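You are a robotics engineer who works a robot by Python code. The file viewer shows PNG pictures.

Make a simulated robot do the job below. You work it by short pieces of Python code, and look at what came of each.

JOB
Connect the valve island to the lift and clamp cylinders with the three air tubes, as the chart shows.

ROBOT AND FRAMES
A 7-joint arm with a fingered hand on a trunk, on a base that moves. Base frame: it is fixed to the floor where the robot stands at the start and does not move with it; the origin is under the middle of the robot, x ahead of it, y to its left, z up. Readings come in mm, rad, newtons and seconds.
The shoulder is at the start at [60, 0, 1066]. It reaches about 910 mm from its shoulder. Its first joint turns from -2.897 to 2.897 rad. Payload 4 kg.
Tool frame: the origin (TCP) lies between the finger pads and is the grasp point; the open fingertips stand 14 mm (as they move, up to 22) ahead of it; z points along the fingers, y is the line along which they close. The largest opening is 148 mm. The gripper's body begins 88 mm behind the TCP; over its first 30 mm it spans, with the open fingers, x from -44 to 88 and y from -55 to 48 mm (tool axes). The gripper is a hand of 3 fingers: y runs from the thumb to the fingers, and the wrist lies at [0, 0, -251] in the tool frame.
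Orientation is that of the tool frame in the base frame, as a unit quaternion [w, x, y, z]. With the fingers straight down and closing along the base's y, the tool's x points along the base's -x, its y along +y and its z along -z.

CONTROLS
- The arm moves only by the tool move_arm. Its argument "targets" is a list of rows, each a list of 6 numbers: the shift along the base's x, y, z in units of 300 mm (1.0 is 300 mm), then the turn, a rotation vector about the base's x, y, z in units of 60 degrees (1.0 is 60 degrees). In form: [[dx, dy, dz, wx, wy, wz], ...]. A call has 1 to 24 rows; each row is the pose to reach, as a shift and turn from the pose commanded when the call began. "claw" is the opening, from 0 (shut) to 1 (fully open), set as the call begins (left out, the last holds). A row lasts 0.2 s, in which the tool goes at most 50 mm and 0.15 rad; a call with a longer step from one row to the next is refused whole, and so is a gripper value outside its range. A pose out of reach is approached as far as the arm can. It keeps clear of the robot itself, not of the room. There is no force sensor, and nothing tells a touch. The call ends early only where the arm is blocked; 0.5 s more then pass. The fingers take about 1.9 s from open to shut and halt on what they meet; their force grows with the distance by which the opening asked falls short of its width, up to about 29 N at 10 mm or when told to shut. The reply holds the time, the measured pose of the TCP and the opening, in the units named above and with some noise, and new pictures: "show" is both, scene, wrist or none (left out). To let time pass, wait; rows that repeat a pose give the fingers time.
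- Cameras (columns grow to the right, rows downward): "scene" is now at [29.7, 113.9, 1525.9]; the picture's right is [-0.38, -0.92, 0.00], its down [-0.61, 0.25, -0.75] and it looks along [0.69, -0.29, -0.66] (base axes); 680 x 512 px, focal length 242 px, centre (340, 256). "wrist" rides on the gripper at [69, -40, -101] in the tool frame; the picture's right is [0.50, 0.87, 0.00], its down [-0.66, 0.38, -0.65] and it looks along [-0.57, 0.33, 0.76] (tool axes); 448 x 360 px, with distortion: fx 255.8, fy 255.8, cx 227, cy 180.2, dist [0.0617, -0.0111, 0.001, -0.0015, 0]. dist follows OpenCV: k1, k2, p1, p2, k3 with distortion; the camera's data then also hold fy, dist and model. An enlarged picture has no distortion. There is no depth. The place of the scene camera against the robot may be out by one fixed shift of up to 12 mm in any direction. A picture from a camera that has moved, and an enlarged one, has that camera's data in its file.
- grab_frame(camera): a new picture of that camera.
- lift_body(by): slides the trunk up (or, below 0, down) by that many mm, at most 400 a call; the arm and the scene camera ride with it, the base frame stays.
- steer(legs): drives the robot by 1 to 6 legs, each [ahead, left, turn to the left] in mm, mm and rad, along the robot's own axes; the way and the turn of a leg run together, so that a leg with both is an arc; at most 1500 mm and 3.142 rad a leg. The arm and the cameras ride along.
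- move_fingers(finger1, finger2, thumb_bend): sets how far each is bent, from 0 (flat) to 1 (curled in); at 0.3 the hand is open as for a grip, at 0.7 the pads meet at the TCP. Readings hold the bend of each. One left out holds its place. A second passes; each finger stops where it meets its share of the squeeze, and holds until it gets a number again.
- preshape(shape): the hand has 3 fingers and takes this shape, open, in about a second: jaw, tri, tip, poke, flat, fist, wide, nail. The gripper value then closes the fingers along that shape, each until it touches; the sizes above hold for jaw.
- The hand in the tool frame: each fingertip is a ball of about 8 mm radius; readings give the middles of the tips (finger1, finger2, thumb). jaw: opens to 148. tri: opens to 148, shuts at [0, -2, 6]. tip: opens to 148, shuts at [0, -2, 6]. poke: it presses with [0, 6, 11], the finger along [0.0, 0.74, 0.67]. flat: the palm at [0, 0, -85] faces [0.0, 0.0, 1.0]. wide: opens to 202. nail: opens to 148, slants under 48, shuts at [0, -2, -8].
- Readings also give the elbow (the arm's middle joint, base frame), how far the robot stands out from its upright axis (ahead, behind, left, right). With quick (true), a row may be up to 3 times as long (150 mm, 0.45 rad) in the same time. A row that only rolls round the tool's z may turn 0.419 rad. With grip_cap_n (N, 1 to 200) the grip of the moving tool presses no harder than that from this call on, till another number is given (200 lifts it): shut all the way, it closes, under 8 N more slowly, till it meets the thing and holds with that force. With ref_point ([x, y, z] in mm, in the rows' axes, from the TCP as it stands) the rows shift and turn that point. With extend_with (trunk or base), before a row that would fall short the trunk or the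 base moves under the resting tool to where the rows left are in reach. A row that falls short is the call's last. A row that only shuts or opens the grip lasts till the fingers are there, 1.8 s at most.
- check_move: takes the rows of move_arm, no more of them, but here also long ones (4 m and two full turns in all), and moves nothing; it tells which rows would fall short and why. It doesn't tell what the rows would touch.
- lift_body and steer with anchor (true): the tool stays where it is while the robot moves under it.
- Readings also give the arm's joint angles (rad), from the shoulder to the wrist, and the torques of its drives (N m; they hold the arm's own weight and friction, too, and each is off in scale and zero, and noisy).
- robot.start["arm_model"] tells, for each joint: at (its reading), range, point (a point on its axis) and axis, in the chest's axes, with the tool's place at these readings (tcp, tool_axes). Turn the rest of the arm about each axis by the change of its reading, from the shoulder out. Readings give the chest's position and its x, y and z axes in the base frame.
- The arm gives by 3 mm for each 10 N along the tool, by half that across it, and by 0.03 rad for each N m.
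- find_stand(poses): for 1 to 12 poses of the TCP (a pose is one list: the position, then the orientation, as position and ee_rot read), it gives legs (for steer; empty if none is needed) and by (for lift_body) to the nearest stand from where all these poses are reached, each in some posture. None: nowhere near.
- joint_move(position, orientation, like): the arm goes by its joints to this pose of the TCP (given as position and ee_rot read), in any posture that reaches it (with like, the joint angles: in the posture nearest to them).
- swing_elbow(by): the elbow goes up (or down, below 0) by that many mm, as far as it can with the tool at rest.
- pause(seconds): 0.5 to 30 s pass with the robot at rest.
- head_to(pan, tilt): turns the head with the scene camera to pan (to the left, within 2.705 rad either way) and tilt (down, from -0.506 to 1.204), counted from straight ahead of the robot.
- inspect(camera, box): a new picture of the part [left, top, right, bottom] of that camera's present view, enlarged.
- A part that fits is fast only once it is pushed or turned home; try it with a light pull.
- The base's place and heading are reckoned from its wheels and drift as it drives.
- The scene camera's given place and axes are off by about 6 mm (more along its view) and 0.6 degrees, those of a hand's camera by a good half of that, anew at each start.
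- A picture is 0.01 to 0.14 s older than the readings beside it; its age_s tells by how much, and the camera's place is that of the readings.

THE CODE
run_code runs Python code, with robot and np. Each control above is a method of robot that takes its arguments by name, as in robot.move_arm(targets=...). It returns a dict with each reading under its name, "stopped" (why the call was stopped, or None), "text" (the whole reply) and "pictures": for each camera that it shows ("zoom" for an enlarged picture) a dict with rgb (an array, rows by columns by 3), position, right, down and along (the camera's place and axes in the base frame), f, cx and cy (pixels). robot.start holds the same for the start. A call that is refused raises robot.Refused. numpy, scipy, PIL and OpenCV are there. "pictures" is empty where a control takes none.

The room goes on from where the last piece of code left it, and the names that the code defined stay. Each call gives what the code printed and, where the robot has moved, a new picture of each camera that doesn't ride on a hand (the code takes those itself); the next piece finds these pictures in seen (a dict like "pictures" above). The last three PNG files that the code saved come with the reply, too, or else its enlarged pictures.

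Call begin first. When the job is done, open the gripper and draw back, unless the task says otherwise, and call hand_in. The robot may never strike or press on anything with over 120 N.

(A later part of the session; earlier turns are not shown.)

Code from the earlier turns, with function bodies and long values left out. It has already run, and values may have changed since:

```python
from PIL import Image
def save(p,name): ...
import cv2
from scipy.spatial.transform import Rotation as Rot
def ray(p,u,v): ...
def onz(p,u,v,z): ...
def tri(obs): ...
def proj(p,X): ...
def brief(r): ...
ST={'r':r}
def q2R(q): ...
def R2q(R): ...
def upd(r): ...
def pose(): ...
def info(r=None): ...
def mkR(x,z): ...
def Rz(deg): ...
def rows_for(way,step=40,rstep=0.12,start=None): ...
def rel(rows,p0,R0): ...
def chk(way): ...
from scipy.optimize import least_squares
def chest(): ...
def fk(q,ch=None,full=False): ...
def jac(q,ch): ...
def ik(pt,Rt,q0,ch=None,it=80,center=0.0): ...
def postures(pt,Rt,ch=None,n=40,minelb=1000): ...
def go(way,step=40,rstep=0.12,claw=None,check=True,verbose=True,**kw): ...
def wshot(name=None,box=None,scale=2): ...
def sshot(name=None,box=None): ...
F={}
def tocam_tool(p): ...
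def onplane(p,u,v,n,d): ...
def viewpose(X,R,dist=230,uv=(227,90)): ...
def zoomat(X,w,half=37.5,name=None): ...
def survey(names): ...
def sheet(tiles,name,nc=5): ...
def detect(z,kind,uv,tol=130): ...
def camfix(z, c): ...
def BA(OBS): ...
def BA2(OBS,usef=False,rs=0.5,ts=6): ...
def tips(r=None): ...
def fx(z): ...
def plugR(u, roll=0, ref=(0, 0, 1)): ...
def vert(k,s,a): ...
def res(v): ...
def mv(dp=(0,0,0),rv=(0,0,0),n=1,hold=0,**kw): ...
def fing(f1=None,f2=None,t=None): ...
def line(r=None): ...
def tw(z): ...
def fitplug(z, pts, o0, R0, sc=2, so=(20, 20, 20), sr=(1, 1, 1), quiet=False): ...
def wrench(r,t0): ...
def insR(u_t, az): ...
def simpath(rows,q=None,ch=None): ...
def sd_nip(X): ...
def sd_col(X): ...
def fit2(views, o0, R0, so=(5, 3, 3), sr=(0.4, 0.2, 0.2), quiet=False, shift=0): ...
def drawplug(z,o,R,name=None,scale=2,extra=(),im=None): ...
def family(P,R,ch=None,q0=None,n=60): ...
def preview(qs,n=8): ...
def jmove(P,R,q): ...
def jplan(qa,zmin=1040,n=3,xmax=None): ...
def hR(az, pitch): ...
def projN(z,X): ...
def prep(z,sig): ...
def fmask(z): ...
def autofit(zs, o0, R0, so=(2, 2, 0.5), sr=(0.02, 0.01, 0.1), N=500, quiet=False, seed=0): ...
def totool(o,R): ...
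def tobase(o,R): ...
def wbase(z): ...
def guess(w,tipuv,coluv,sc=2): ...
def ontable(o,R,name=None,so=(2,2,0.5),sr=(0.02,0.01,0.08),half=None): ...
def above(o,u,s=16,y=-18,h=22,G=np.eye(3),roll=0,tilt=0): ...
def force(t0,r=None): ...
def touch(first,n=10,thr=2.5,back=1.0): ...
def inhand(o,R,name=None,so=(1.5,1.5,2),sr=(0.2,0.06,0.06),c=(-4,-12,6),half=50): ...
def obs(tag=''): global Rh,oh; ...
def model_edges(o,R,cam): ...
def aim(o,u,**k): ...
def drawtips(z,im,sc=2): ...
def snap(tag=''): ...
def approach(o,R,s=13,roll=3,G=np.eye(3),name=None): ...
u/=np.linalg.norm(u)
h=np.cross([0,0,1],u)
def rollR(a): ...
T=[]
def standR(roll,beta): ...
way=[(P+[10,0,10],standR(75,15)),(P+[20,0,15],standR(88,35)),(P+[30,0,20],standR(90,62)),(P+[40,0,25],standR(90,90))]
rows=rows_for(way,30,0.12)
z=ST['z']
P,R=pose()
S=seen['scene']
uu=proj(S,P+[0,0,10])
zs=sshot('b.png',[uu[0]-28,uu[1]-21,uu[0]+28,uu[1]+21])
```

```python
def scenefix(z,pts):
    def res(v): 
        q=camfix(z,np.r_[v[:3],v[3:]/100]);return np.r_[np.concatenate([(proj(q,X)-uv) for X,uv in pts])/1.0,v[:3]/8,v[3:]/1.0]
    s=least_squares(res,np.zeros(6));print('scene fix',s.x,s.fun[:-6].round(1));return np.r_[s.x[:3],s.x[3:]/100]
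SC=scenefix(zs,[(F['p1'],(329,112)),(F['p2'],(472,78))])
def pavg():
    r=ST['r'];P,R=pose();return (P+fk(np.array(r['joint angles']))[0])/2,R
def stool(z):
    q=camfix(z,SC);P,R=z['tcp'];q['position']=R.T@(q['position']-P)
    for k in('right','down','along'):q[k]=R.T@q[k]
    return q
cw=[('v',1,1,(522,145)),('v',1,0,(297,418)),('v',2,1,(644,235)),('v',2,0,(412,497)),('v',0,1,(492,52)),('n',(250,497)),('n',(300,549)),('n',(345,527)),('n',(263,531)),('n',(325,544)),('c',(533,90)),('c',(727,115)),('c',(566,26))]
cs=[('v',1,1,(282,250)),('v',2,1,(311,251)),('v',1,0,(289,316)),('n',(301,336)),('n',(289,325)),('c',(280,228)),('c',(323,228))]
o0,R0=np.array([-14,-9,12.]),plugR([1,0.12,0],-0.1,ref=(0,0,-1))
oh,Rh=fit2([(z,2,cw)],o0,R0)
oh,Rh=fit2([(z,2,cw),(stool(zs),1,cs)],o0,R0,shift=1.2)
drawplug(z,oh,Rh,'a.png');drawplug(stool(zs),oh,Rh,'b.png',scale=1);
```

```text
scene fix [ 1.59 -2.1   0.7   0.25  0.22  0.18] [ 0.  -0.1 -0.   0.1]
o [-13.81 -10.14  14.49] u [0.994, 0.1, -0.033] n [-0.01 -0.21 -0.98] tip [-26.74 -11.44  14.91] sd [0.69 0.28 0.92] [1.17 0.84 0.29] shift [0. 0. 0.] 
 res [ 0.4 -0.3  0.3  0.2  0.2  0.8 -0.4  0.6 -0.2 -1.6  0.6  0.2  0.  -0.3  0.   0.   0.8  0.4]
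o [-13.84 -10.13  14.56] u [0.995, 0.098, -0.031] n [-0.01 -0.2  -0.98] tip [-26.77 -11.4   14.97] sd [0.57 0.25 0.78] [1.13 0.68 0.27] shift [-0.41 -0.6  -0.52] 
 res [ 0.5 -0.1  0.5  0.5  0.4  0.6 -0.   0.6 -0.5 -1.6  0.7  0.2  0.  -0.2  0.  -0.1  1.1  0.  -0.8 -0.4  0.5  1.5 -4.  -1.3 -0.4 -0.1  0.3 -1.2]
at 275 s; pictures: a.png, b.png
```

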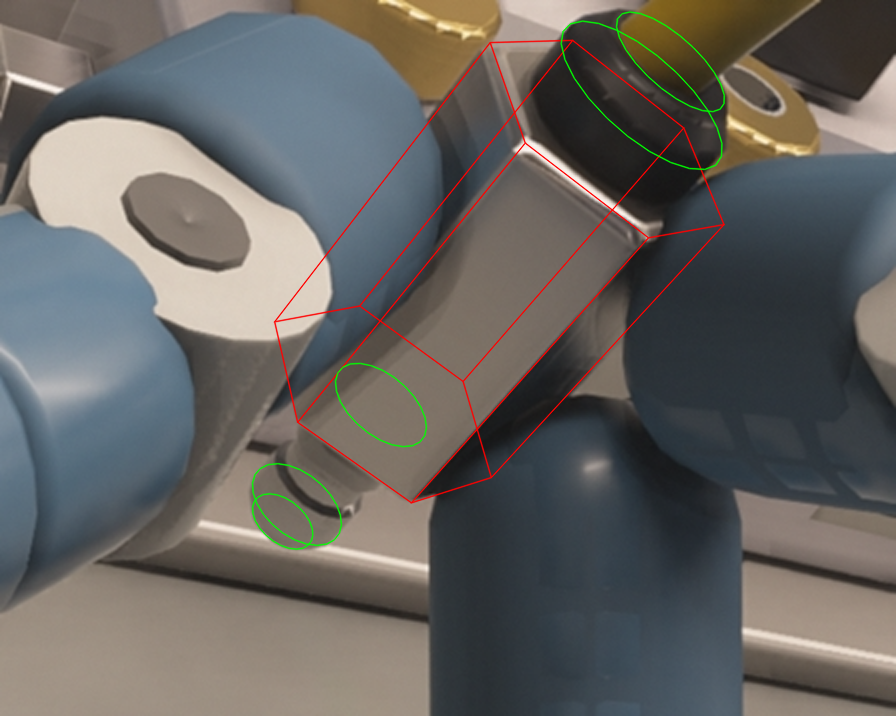

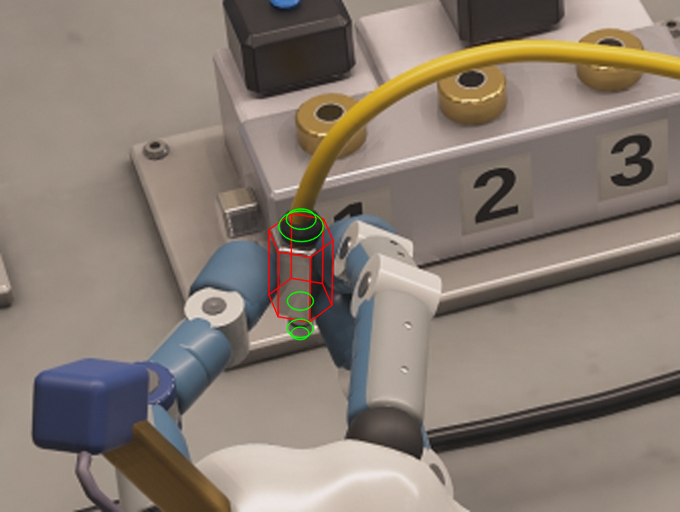

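```python
tip_t=oh-13*Rh[:,0];Ri=insR(Rh[:,0],-27);Pi=F['p1']-Ri@tip_t;print(Pi)
P,R=pose()
go([(P+[0,0,22],R),(Pi+[0,0,20],Ri),(Pi+[0,0,8],Ri)],step=8,rstep=0.03);upd(robot.pause(seconds=0.5));print(tips())
def views(port,a='a.png',b='b.png',c=(-14,-10,12),half=62):
    z=tw(zoomat(np.array(c,float),tw(dict(f=255.8,cx=227,cy=180.2)),half))
    P,R=pose();pt=R.T@(port-P)
    im=drawplug(z,oh,Rh);pts=[pt+R.T@(4.1*np.array([np.cos(t),np.sin(t),0])) for t in np.linspace(0,6.283,30)]
    cv2.polylines(im,[np.round((projN(z,np.array(pts))+0.5)*2*16-8).astype(np.int32)],True,(0,200,255),1,cv2.LINE_AA,4)
    raw=cv2.resize(z['rgb'],None,fx=2,fy=2,interpolation=cv2.INTER_CUBIC)
    Image.fromarray(cv2.addWeighted(im,0.55,raw,0.45,0)).save(a)
    zs=None
    if b:
        S=robot.grab_frame(camera='scene')['pictures']['scene'];uu=proj(camfix(S,SC),port+[0,0,14]);zs=sshot(None,[uu[0]-20,uu[1]-15,uu[0]+20,uu[1]+15])
        o_,R_=tobase(oh,Rh);im=drawplug(camfix(zs,SC),o_,R_,scale=1,extra=[(port,4.1)]);Image.fromarray(cv2.addWeighted(im,0.4,zs['rgb'],0.6,0)).save(b)
    return z,zs
z,zs=views(F['p1'])
```

```text
[ 856.93 -131.92  971.06]
t 278.6 pos [855.8, -130.6, 977.6] x [0.069, 0.071, 0.995] z [0.892, -0.45, -0.03] open 13.2 stop None
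  J [-0.607, 0.894, -0.621, 2.018, 0.564, -1.014, 1.707] elbow [480.0, 104.2, 1246.3] base [166.2, -9.6, -0.103] chestz 1060.1
bend [0.7, 0.69, 0.67] r [ 8.6 10.8 20.8] z [4.6 6.2 9.4]
at 279 s; pictures: scene, a.png, b.png
```

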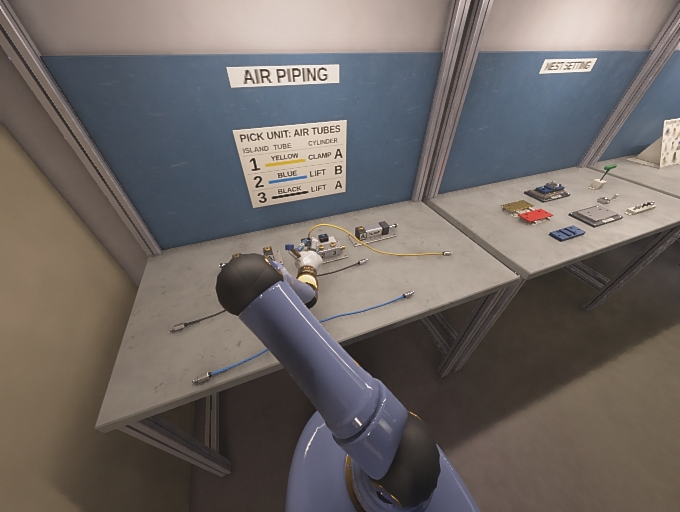

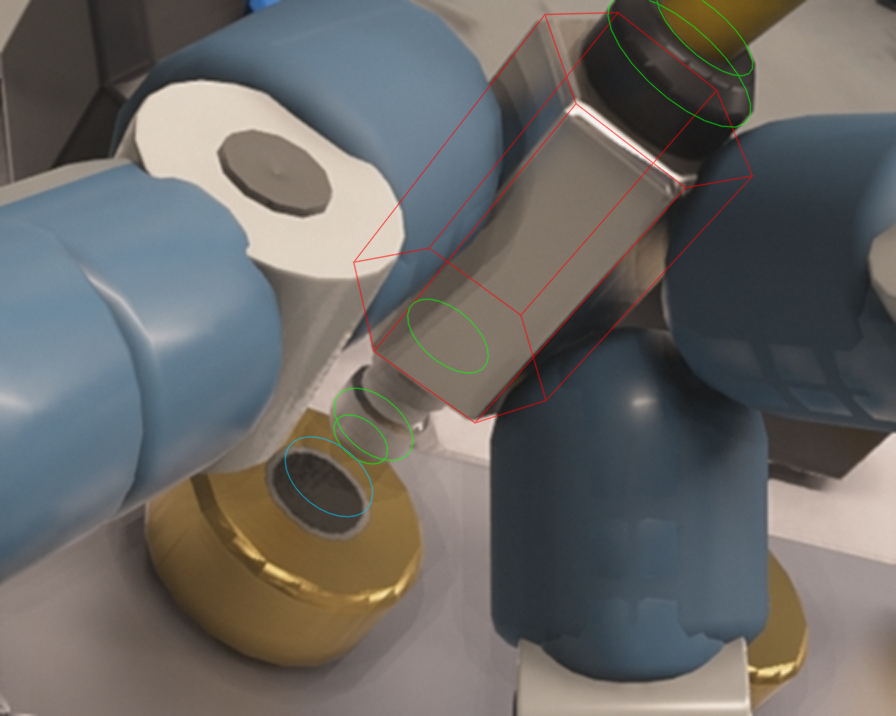

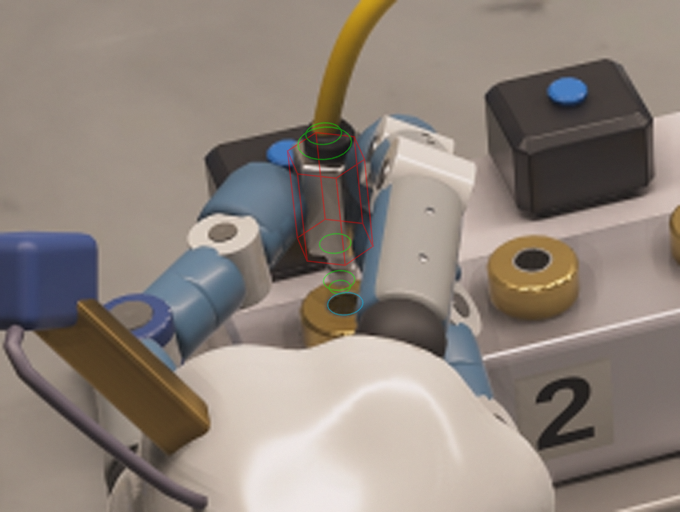

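```python
def holepos(port,z,hw,zs=None,hs=None,ps=(),sig=1.0):
    P,R=pavg();pt=R.T@(port-P);st=stool(zs) if zs is not None else None
    def res(v):
        X=v[:3];out=list((proj(z,X)-((np.array(hw)+.5)/2-.5))*((X-z['position'])@z['along'])/z['f']/0.12)+list((X-pt)/sig)
        if st is not None:
            q=dict(st);q['position']=st['position']+st['right']*v[3]+st['down']*v[4];k=((X-q['position'])@q['along'])/q['f']
            out+=list((proj(q,X)-hs)*k/0.25)
            for s_,uv in ps: out+=list((proj(q,oh+Rh[:,0]*s_)-uv)*k/0.4)
        return np.r_[out,v[3:]/5]
    s=least_squares(res,np.r_[pt,0,0]);d=R@(s.x[:3]-(oh-13*Rh[:,0]));print('hole-tip',d,'prior',R@(pt-(oh-13*Rh[:,0])),'res',s.fun.round(1),'axis',R@Rh[:,0]);return d
d=holepos(F['p1'],z,(319,493),zs,(345,302),[(-13,(343,280)),(29,(329,138))])
mv(d+[0,0,2.0],n=2,hold=1)
z,zs=views(F['p1'])
```

```text
hole-tip [-0.03 -0.22 -7.11] prior [ 1.58 -1.25 -6.91] res [-0.  -0.7 -0.2 -0.2 -1.9  0.8  1.  -0.4 -0.1 -0.9 -1.3 -0.1  0.3] axis [-0. -0.  1.]
at 280 s; pictures: scene, a.png, b.png
```

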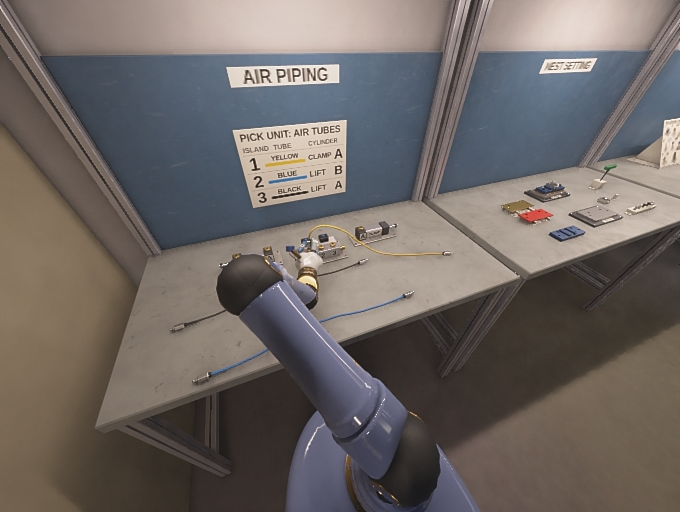

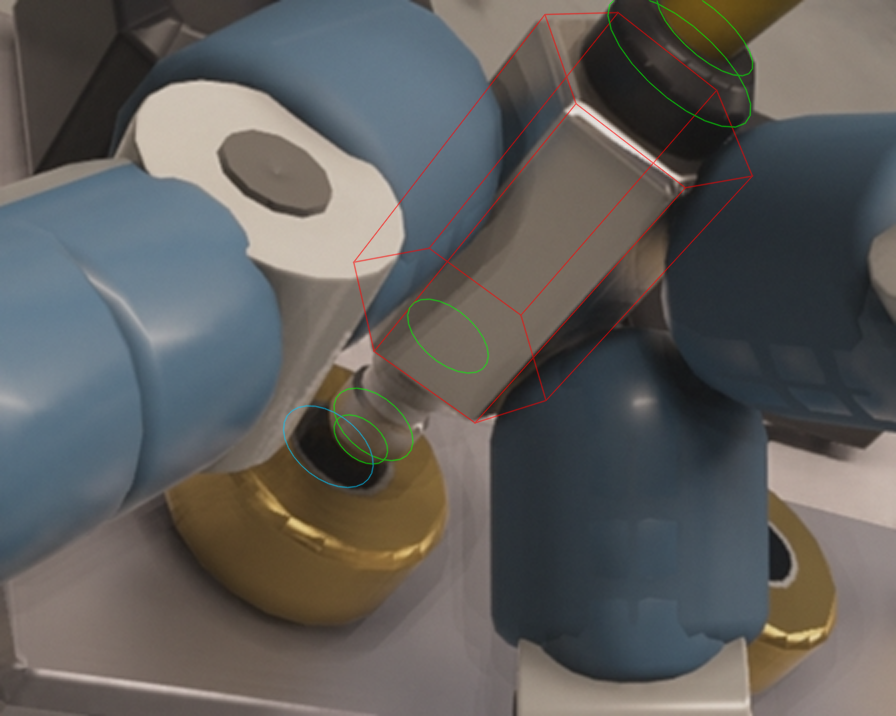

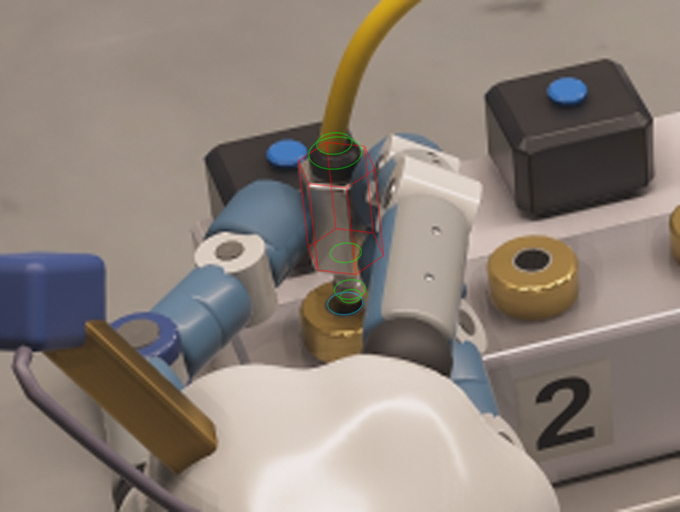

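```python
d=holepos(F['p1'],z,(343,452),zs,(345,302),[(-13,(348,293)),(29,(335,153))],sig=1.5)
mv([d[0],d[1],0],hold=1)
def descend(n,t0,fmax=8,step=1.0,D0=0):
    D=D0
    for i in range(n):
        r=mv([0,0,-step]);D+=step;f=force(t0);print(D,f.round(1),fk(np.array(r['joint angles']))[0].round(1),tips())
        if f[2]>fmax: break
    return D
t0=np.mean([mv([0,0,-0.5])['joint torques'] for i in range(2)],0)
D=descend(7,t0,6,D0=1+d[2])
z,zs=views(F['p1'])
```

```text
hole-tip [-0.4   1.02 -1.38] prior [ 1.56  0.87 -2.34] res [-0.3 -0.1  0.5  0.6 -1.2  0.5 -0.2  0.3  1.1 -1.1 -0.7  0.1  0. ] axis [ 0. -0.  1.]
0.6165693969702735 [ 0.3 -0.1 -0. ] [ 854.6 -131.2  971.5] bend [0.7, 0.69, 0.67] r [ 8.6 10.8 20.8] z [4.6 6.2 9.4]
1.6165693969702735 [ 1.2 -1.   0.2] [ 854.9 -130.3  969.8] bend [0.7, 0.69, 0.67] r [ 8.6 10.8 20.8] z [4.6 6.2 9.4]
2.6165693969702737 [ 0.2 -0.7  0.9] [ 854.2 -130.5  969.2] bend [0.7, 0.69, 0.67] r [ 8.6  8.8 20.8] z [4.6 6.3 9.4]
3.6165693969702737 [ 0.6 -0.9  1.6] [ 854.4 -130.8  969.1] bend [0.7, 0.69, 0.67] r [ 9.   8.8 20.8] z [5.9 6.3 9.4]
4.616569396970274 [ 0.6 -0.7  2.4] [ 854.4 -129.9  968. ] bend [0.7, 0.69, 0.67] r [ 9.   8.8 20.8] z [5.9 6.3 9.4]
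5.616569396970274 [ 0.7 -0.6  2.8] [ 854.5 -129.7  967.3] bend [0.69, 0.69, 0.67] r [ 9.   8.8 20.8] z [5.9 6.3 9.4]
6.616569396970274 [ 1.6 -0.6  3. ] [ 853.6 -131.3  965.4] bend [0.69, 0.69, 0.67] r [ 9.8  8.8 20.8] z [5.9 6.3 9.4]
at 285 s; pictures: scene, a.png, b.png
```

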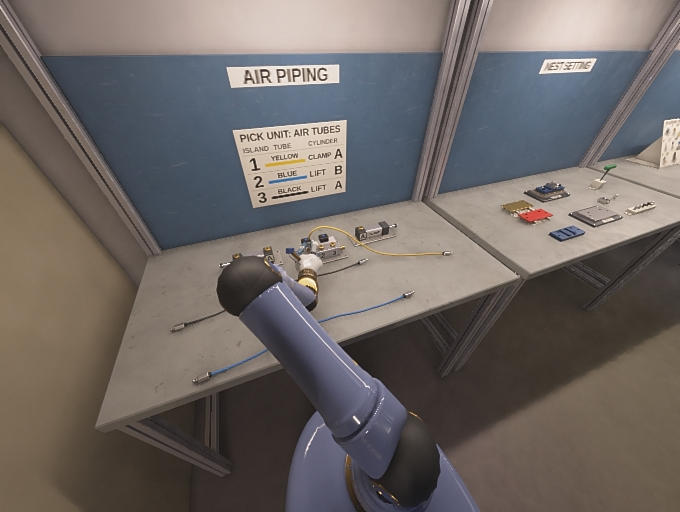

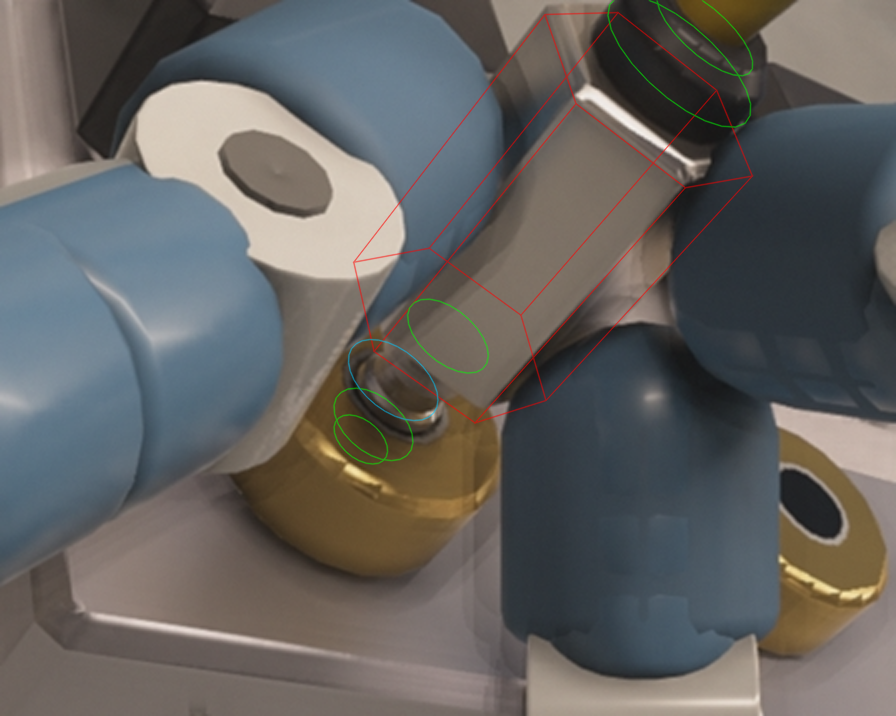

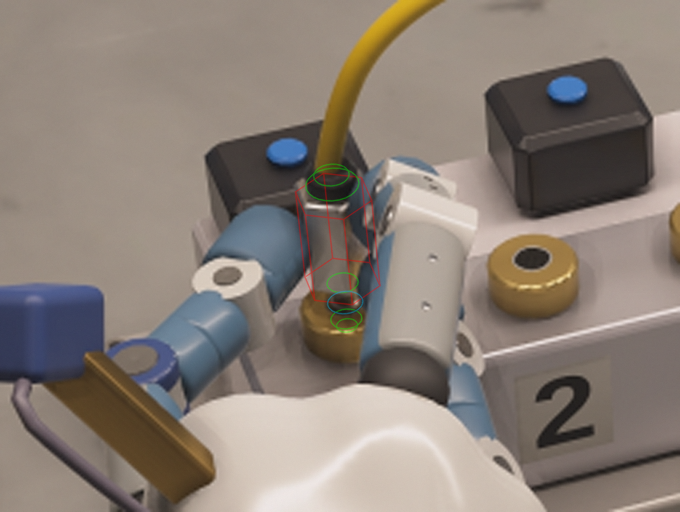

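```python
D=descend(6,t0,9,D0=D)
z,zs=views(F['p1'])
```

```text
7.616569396970274 [ 1.9 -1.1  3.4] [ 853.6 -131.2  966. ] bend [0.69, 0.69, 0.67] r [ 9.8  8.8 20.8] z [5.9 6.3 9.4]
8.616569396970274 [ 1.  -0.5  3.3] [ 853.5 -130.   964.7] bend [0.69, 0.69, 0.67] r [ 9.8  8.8 20.8] z [5.9 6.3 9.4]
9.616569396970274 [ 0.7 -0.3  3.4] [ 854.4 -130.7  963.3] bend [0.69, 0.69, 0.67] r [ 9.8  8.8 20.8] z [5.9 6.3 9.4]
10.616569396970274 [ 2.4 -0.7  3.7] [ 854.1 -131.   962.7] bend [0.69, 0.69, 0.67] r [ 9.8  8.8 20.8] z [5.9 6.3 9.4]
11.616569396970274 [ 1.5 -0.6  3.5] [ 853.5 -130.4  961.4] bend [0.69, 0.69, 0.67] r [ 9.8 10.5 20.8] z [5.9 5.7 9.4]
12.616569396970274 [ 2.1 -0.5  2.6] [ 853.6 -130.9  960.2] bend [0.69, 0.7, 0.67] r [ 9.8  9.2 20.8] z [5.9 5.1 9.4]
at 288 s; pictures: scene, a.png, b.png
```

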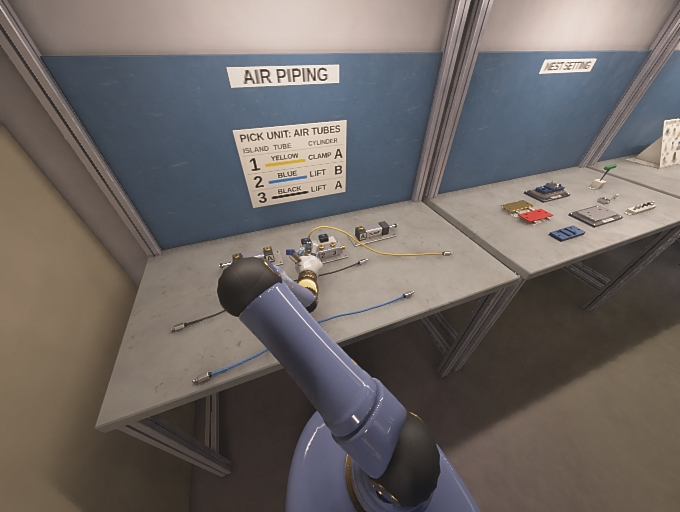

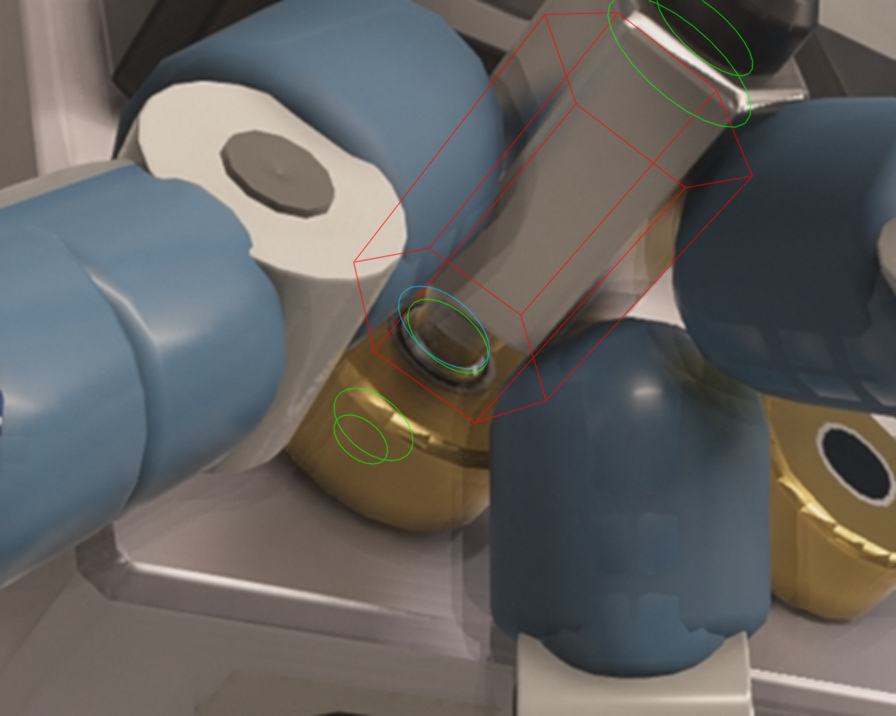

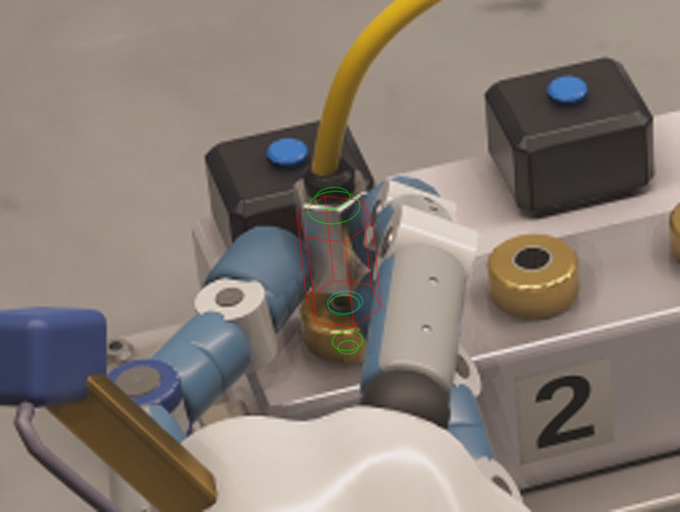

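```python
T=[]
fing(t=0.63);snap()
fing(t=0.58);snap()
upd(robot.pause(seconds=1));snap()
sheet(T,'c.png',3)
z,zs=views(F['p1'])
```

```text
289.2 bend [0.7, 0.7, 0.63] r [ 8.7  8.5 29.5] z [ 5.   3.9 10.4] 19.3
 290.4 bend [0.7, 0.7, 0.57] r [ 8.7  8.5 35.3] z [5.  3.9 8.1] 24.9
 291.4 bend [0.7, 0.7, 0.57] r [ 8.7  8.5 35.3] z [5.  3.9 8.1] 24.9
at 291 s; pictures: scene, c.png, a.png, b.png
```

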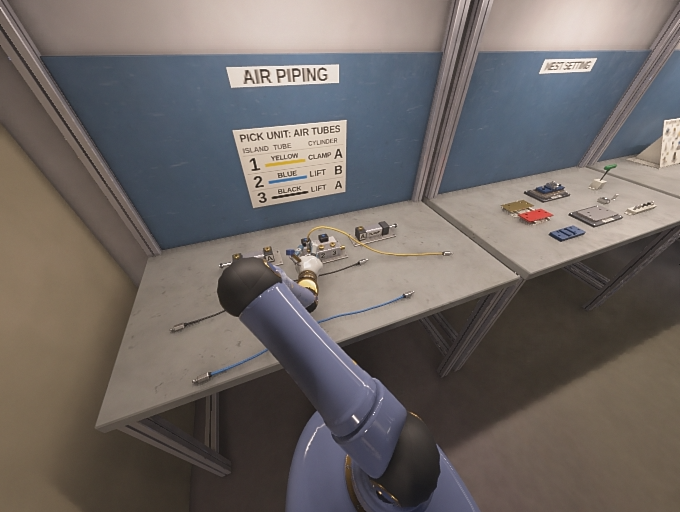

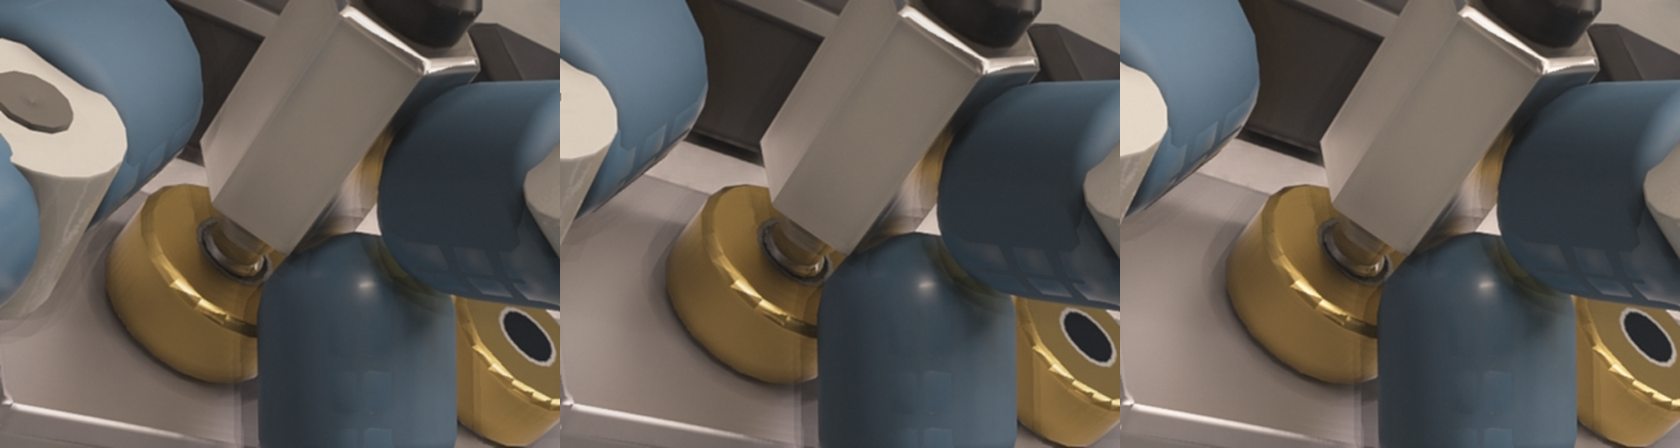

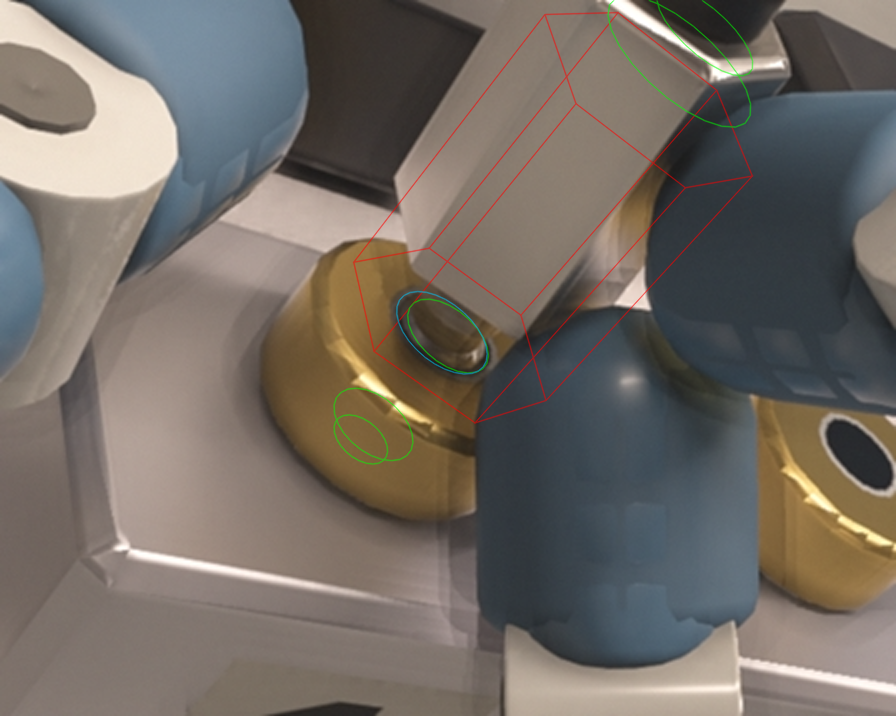

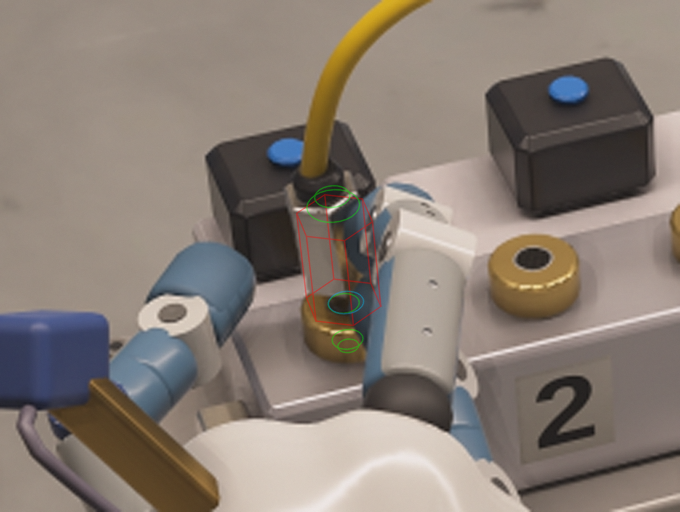

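```python
cw=[('v',1,1,(343,12)),('v',2,1,(424,70)),('v',3,1,(476,62)),('v',0,0,(202,147)),('v',1,0,(210,203)),('v',2,0,(287,255))]
oh,Rh=fit2([(ST['z'],1.25,cw)],oh+[7,0,0],Rh)
o_,R_=tobase(oh,Rh);print('base',o_,R_[:,0],F['p1'])
P,R=pose();hd=R[:,2].copy();hd[2]=0;hd/=np.linalg.norm(hd);rg=np.cross(hd,[0,0,1])
T=[]
for i in range(3):
    mv(rg*1.7+[0,0,0.5]);snap()
sheet(T,'c.png',3)
z,zs=views(F['p1'],c=(0,-10,12))
```

```text
o [ -6.65 -10.27  15.76] u [0.999, 0.021, -0.038] n [-0.03 -0.24 -0.97] tip [-19.64 -10.54  16.26] sd [0.76 0.37 1.11] [1.48 1.29 0.52] shift [0. 0. 0.] 
 res [-0.4 -0.3 -0.1 -0.3  0.3  0.8 -0.8 -0.5  1.   0.7 -0.1 -0.2]
base [ 873.19 -129.21  951.54] [0.03 0.07 1.  ] [ 873.45 -130.54  942.85]
 291.8 bend [0.7, 0.7, 0.57] r [ 7.3  7.9 35.3] z [4.8 6.9 8.1] 24.3
 292.6 bend [0.71, 0.7, 0.57] r [ 6.9  8.2 31.7] z [4.2 5.7 5.8] 20.9
 293.1 bend [0.71, 0.7, 0.57] r [ 6.8  8.2 31.7] z [4.  5.7 5.8] 20.2
at 293 s; pictures: scene, c.png, a.png, b.png
```

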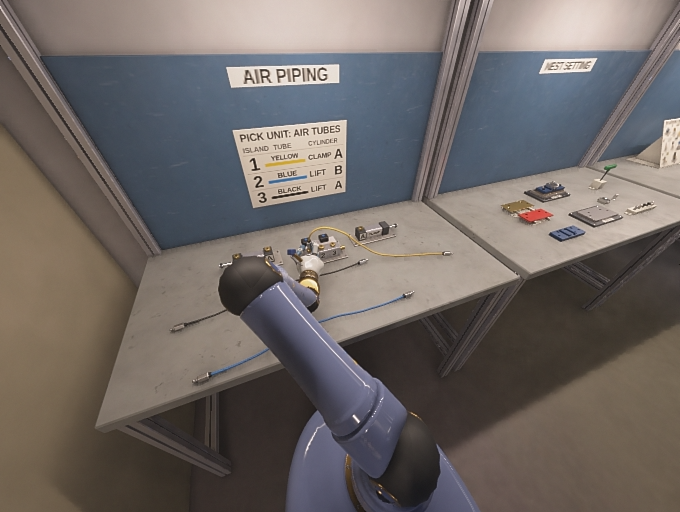

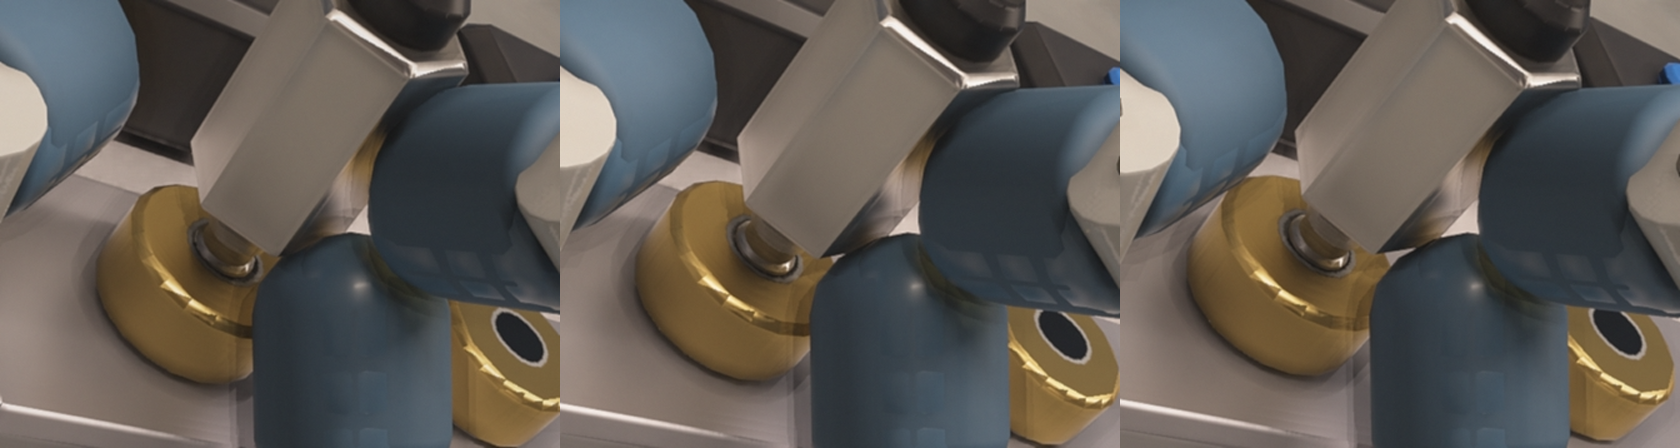

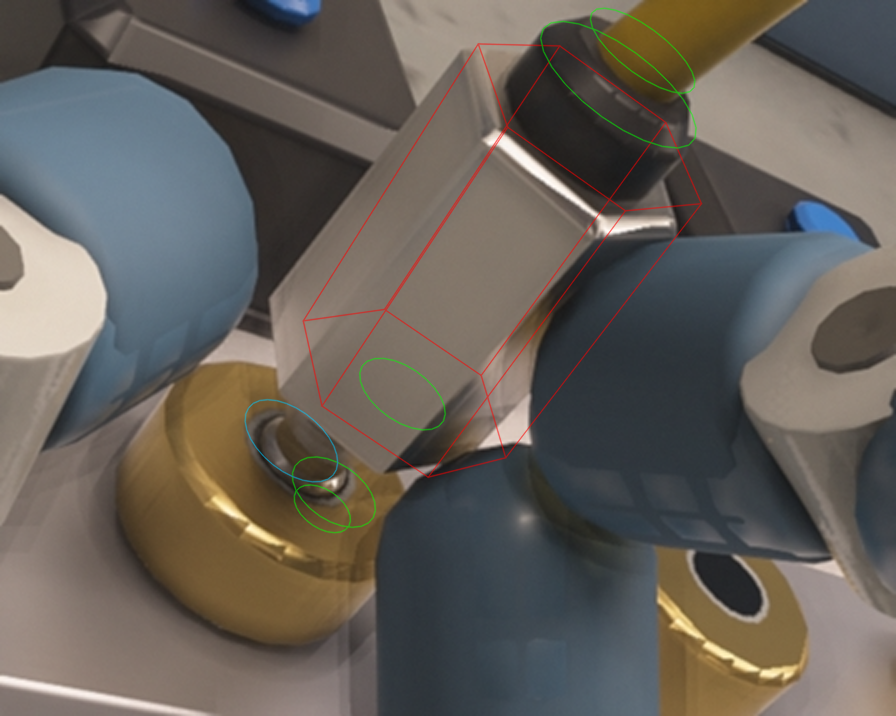

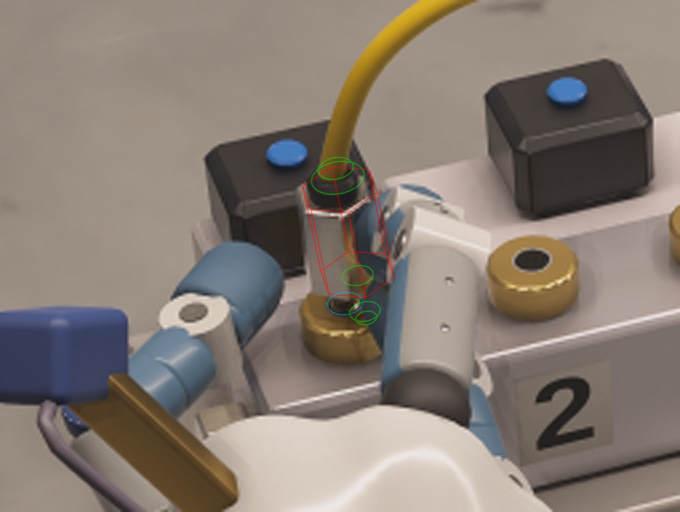

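```python
cw=[('v',1,1,(491,135)),('v',2,1,(598,228)),('v',3,1,(675,222)),('v',0,1,(467,50)),('v',0,0,(271,302)),('v',1,0,(280,393)),('v',2,0,(383,470)),('c',(507,85)),('c',(690,135))]
oh,Rh=fit2([(z,2,cw)],oh+[-1,-3,0],Rh)
o_,R_=tobase(oh,Rh);print('base',o_,R_[:,0],F['p1'])
for t in ST['r']['fingertips']:
    q=Rh.T@(np.array(t)-oh);print(q,np.hypot(q[1],q[2]))
```

```text
o [ -6.66 -13.37  14.52] u [0.992, 0.102, -0.079] n [-0.05 -0.26 -0.96] tip [-19.55 -14.69  15.55] sd [0.67 0.32 1.01] [1.42 1.25 0.52] shift [0. 0. 0.] 
 res [-0.  -0.   0.7  0.3  0.7  0.9  0.5 -1.   0.   0.   0.5 -0.4 -0.   0.3 -0.5  2. ]
base [ 870.37 -129.85  952.47] [-0.05  0.02  1.  ] [ 873.45 -130.54  942.85]
[ 15.56 -16.05   5.4 ] 16.93437670011783
[ -0.19 -16.13   4.9 ] 16.855343792301493
[ 6.01 16.22 12.86] 20.702480533225938
at 293 s; pictures: none, as the robot has not moved
```

```python
T=[]
def snap2(c=(-5,-12,12),half=60):
    z=tw(zoomat(np.array(c,float),tw(dict(f=255.8,cx=227,cy=180.2)),half));ST['z']=z;T.append(cv2.resize(z['rgb'],(560,448),interpolation=cv2.INTER_CUBIC));return z
for i in range(3):
    mv(rg*0.7+[0,0,1.6]);snap2()
sheet(T,'c.png',3);print(tips())
```

```text
bend [0.71, 0.7, 0.57] r [ 5.8  8.2 31.7] z [3.9 5.7 5.8]
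at 295 s; pictures: scene, c.png
```

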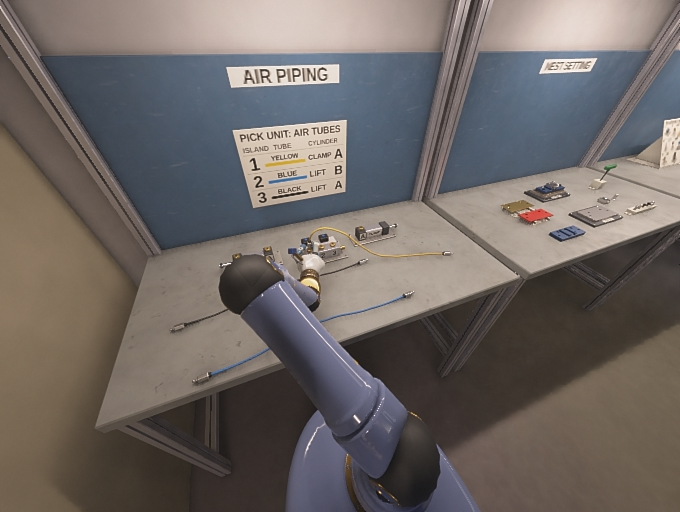

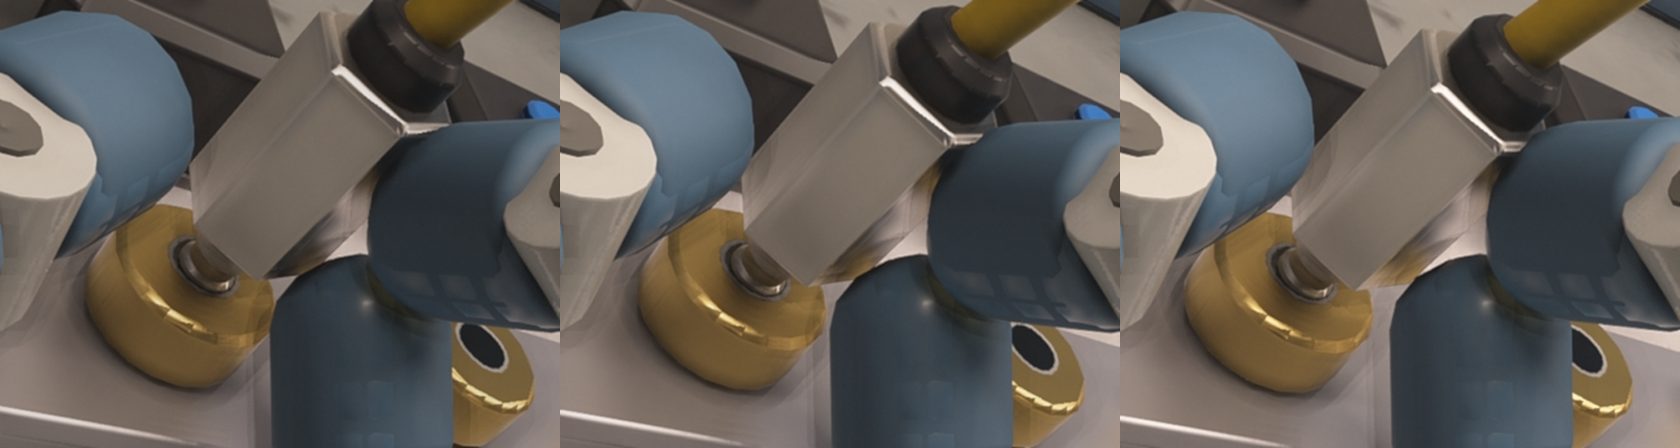

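```python
cw=[('v',1,1,(316,90)),('v',2,1,(383,150)),('v',0,1,(303,32)),('v',0,0,(172,180)),('v',1,0,(173,243)),('v',2,0,(225,293)),('c',(328,60)),('c',(441,88))]
oh,Rh=fit2([(ST['z'],1.25,cw)],oh+[-4,-2,0],Rh)
def rel_tips():
    o_,R_=tobase(oh,Rh);print('base',o_,R_[:,0])
    for t in ST['r']['fingertips']:
        q=Rh.T@(np.array(t)-oh);print(q,np.hypot(q[1],q[2]).round(1))
rel_tips()
z,zs=views(F['p1'],c=(-5,-12,12))
```

```text
o [-11.22 -15.82  13.95] u [0.981, 0.176, -0.078] n [-0.02 -0.3  -0.95] tip [-23.98 -18.11  14.96] sd [0.75 0.32 1.04] [1.75 1.36 0.63] shift [0. 0. 0.] 
 res [-0.  -0.5 -0.5  1.2  1.4 -0.5 -0.9  0.5 -0.4 -1.4  2.7  0.7 -0.1  0.8]
base [ 870.4  -129.13  953.66] [-0.08 -0.05  1.  ]
[ 20.43 -16.39   3.94] 16.9
[  5.75 -17.54   2.91] 17.8
[ 9.43 14.84 12.22] 19.2
at 295 s; pictures: a.png, b.png
```

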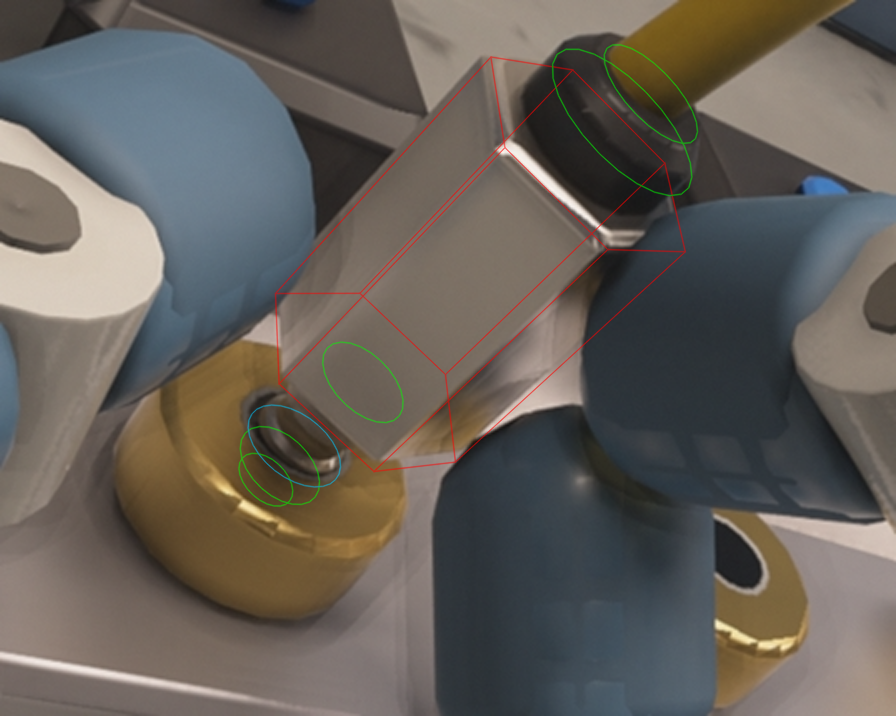

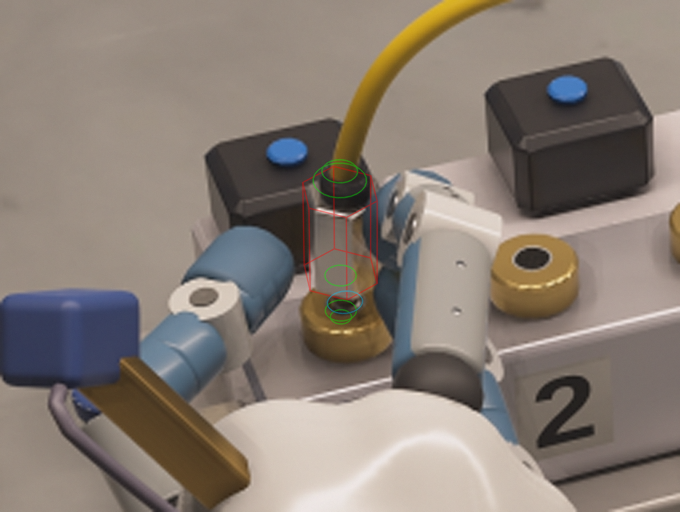

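```python
T=[]
fing(0.70,0.70,0.54);snap2()
P,R=pose();Hw=P+R@(oh-8.7*Rh[:,0]);Rn=insR(np.array([1.,0,0]),-27);Pn=Hw-Rn@np.array([-24.5,-13,5]);dP=Pn-P;rv=Rot.from_matrix(Rn@R.T).as_rotvec();print(dP,np.degrees(rv))
for i in range(4):
    mv(dP/4,rv/4,n=2);snap2()
sheet(T,'c.png',3);print(tips())
z,zs=views(F['p1'],c=(-5,-12,8))
```

```text
[ 9.07 -1.91  2.75] [ 4.13 -3.99 -0.23]
bend [0.7, 0.7, 0.54] r [ 8.1  8.7 37.3] z [5.6 5.7 5.9]
at 299 s; pictures: scene, c.png, a.png, b.png
```

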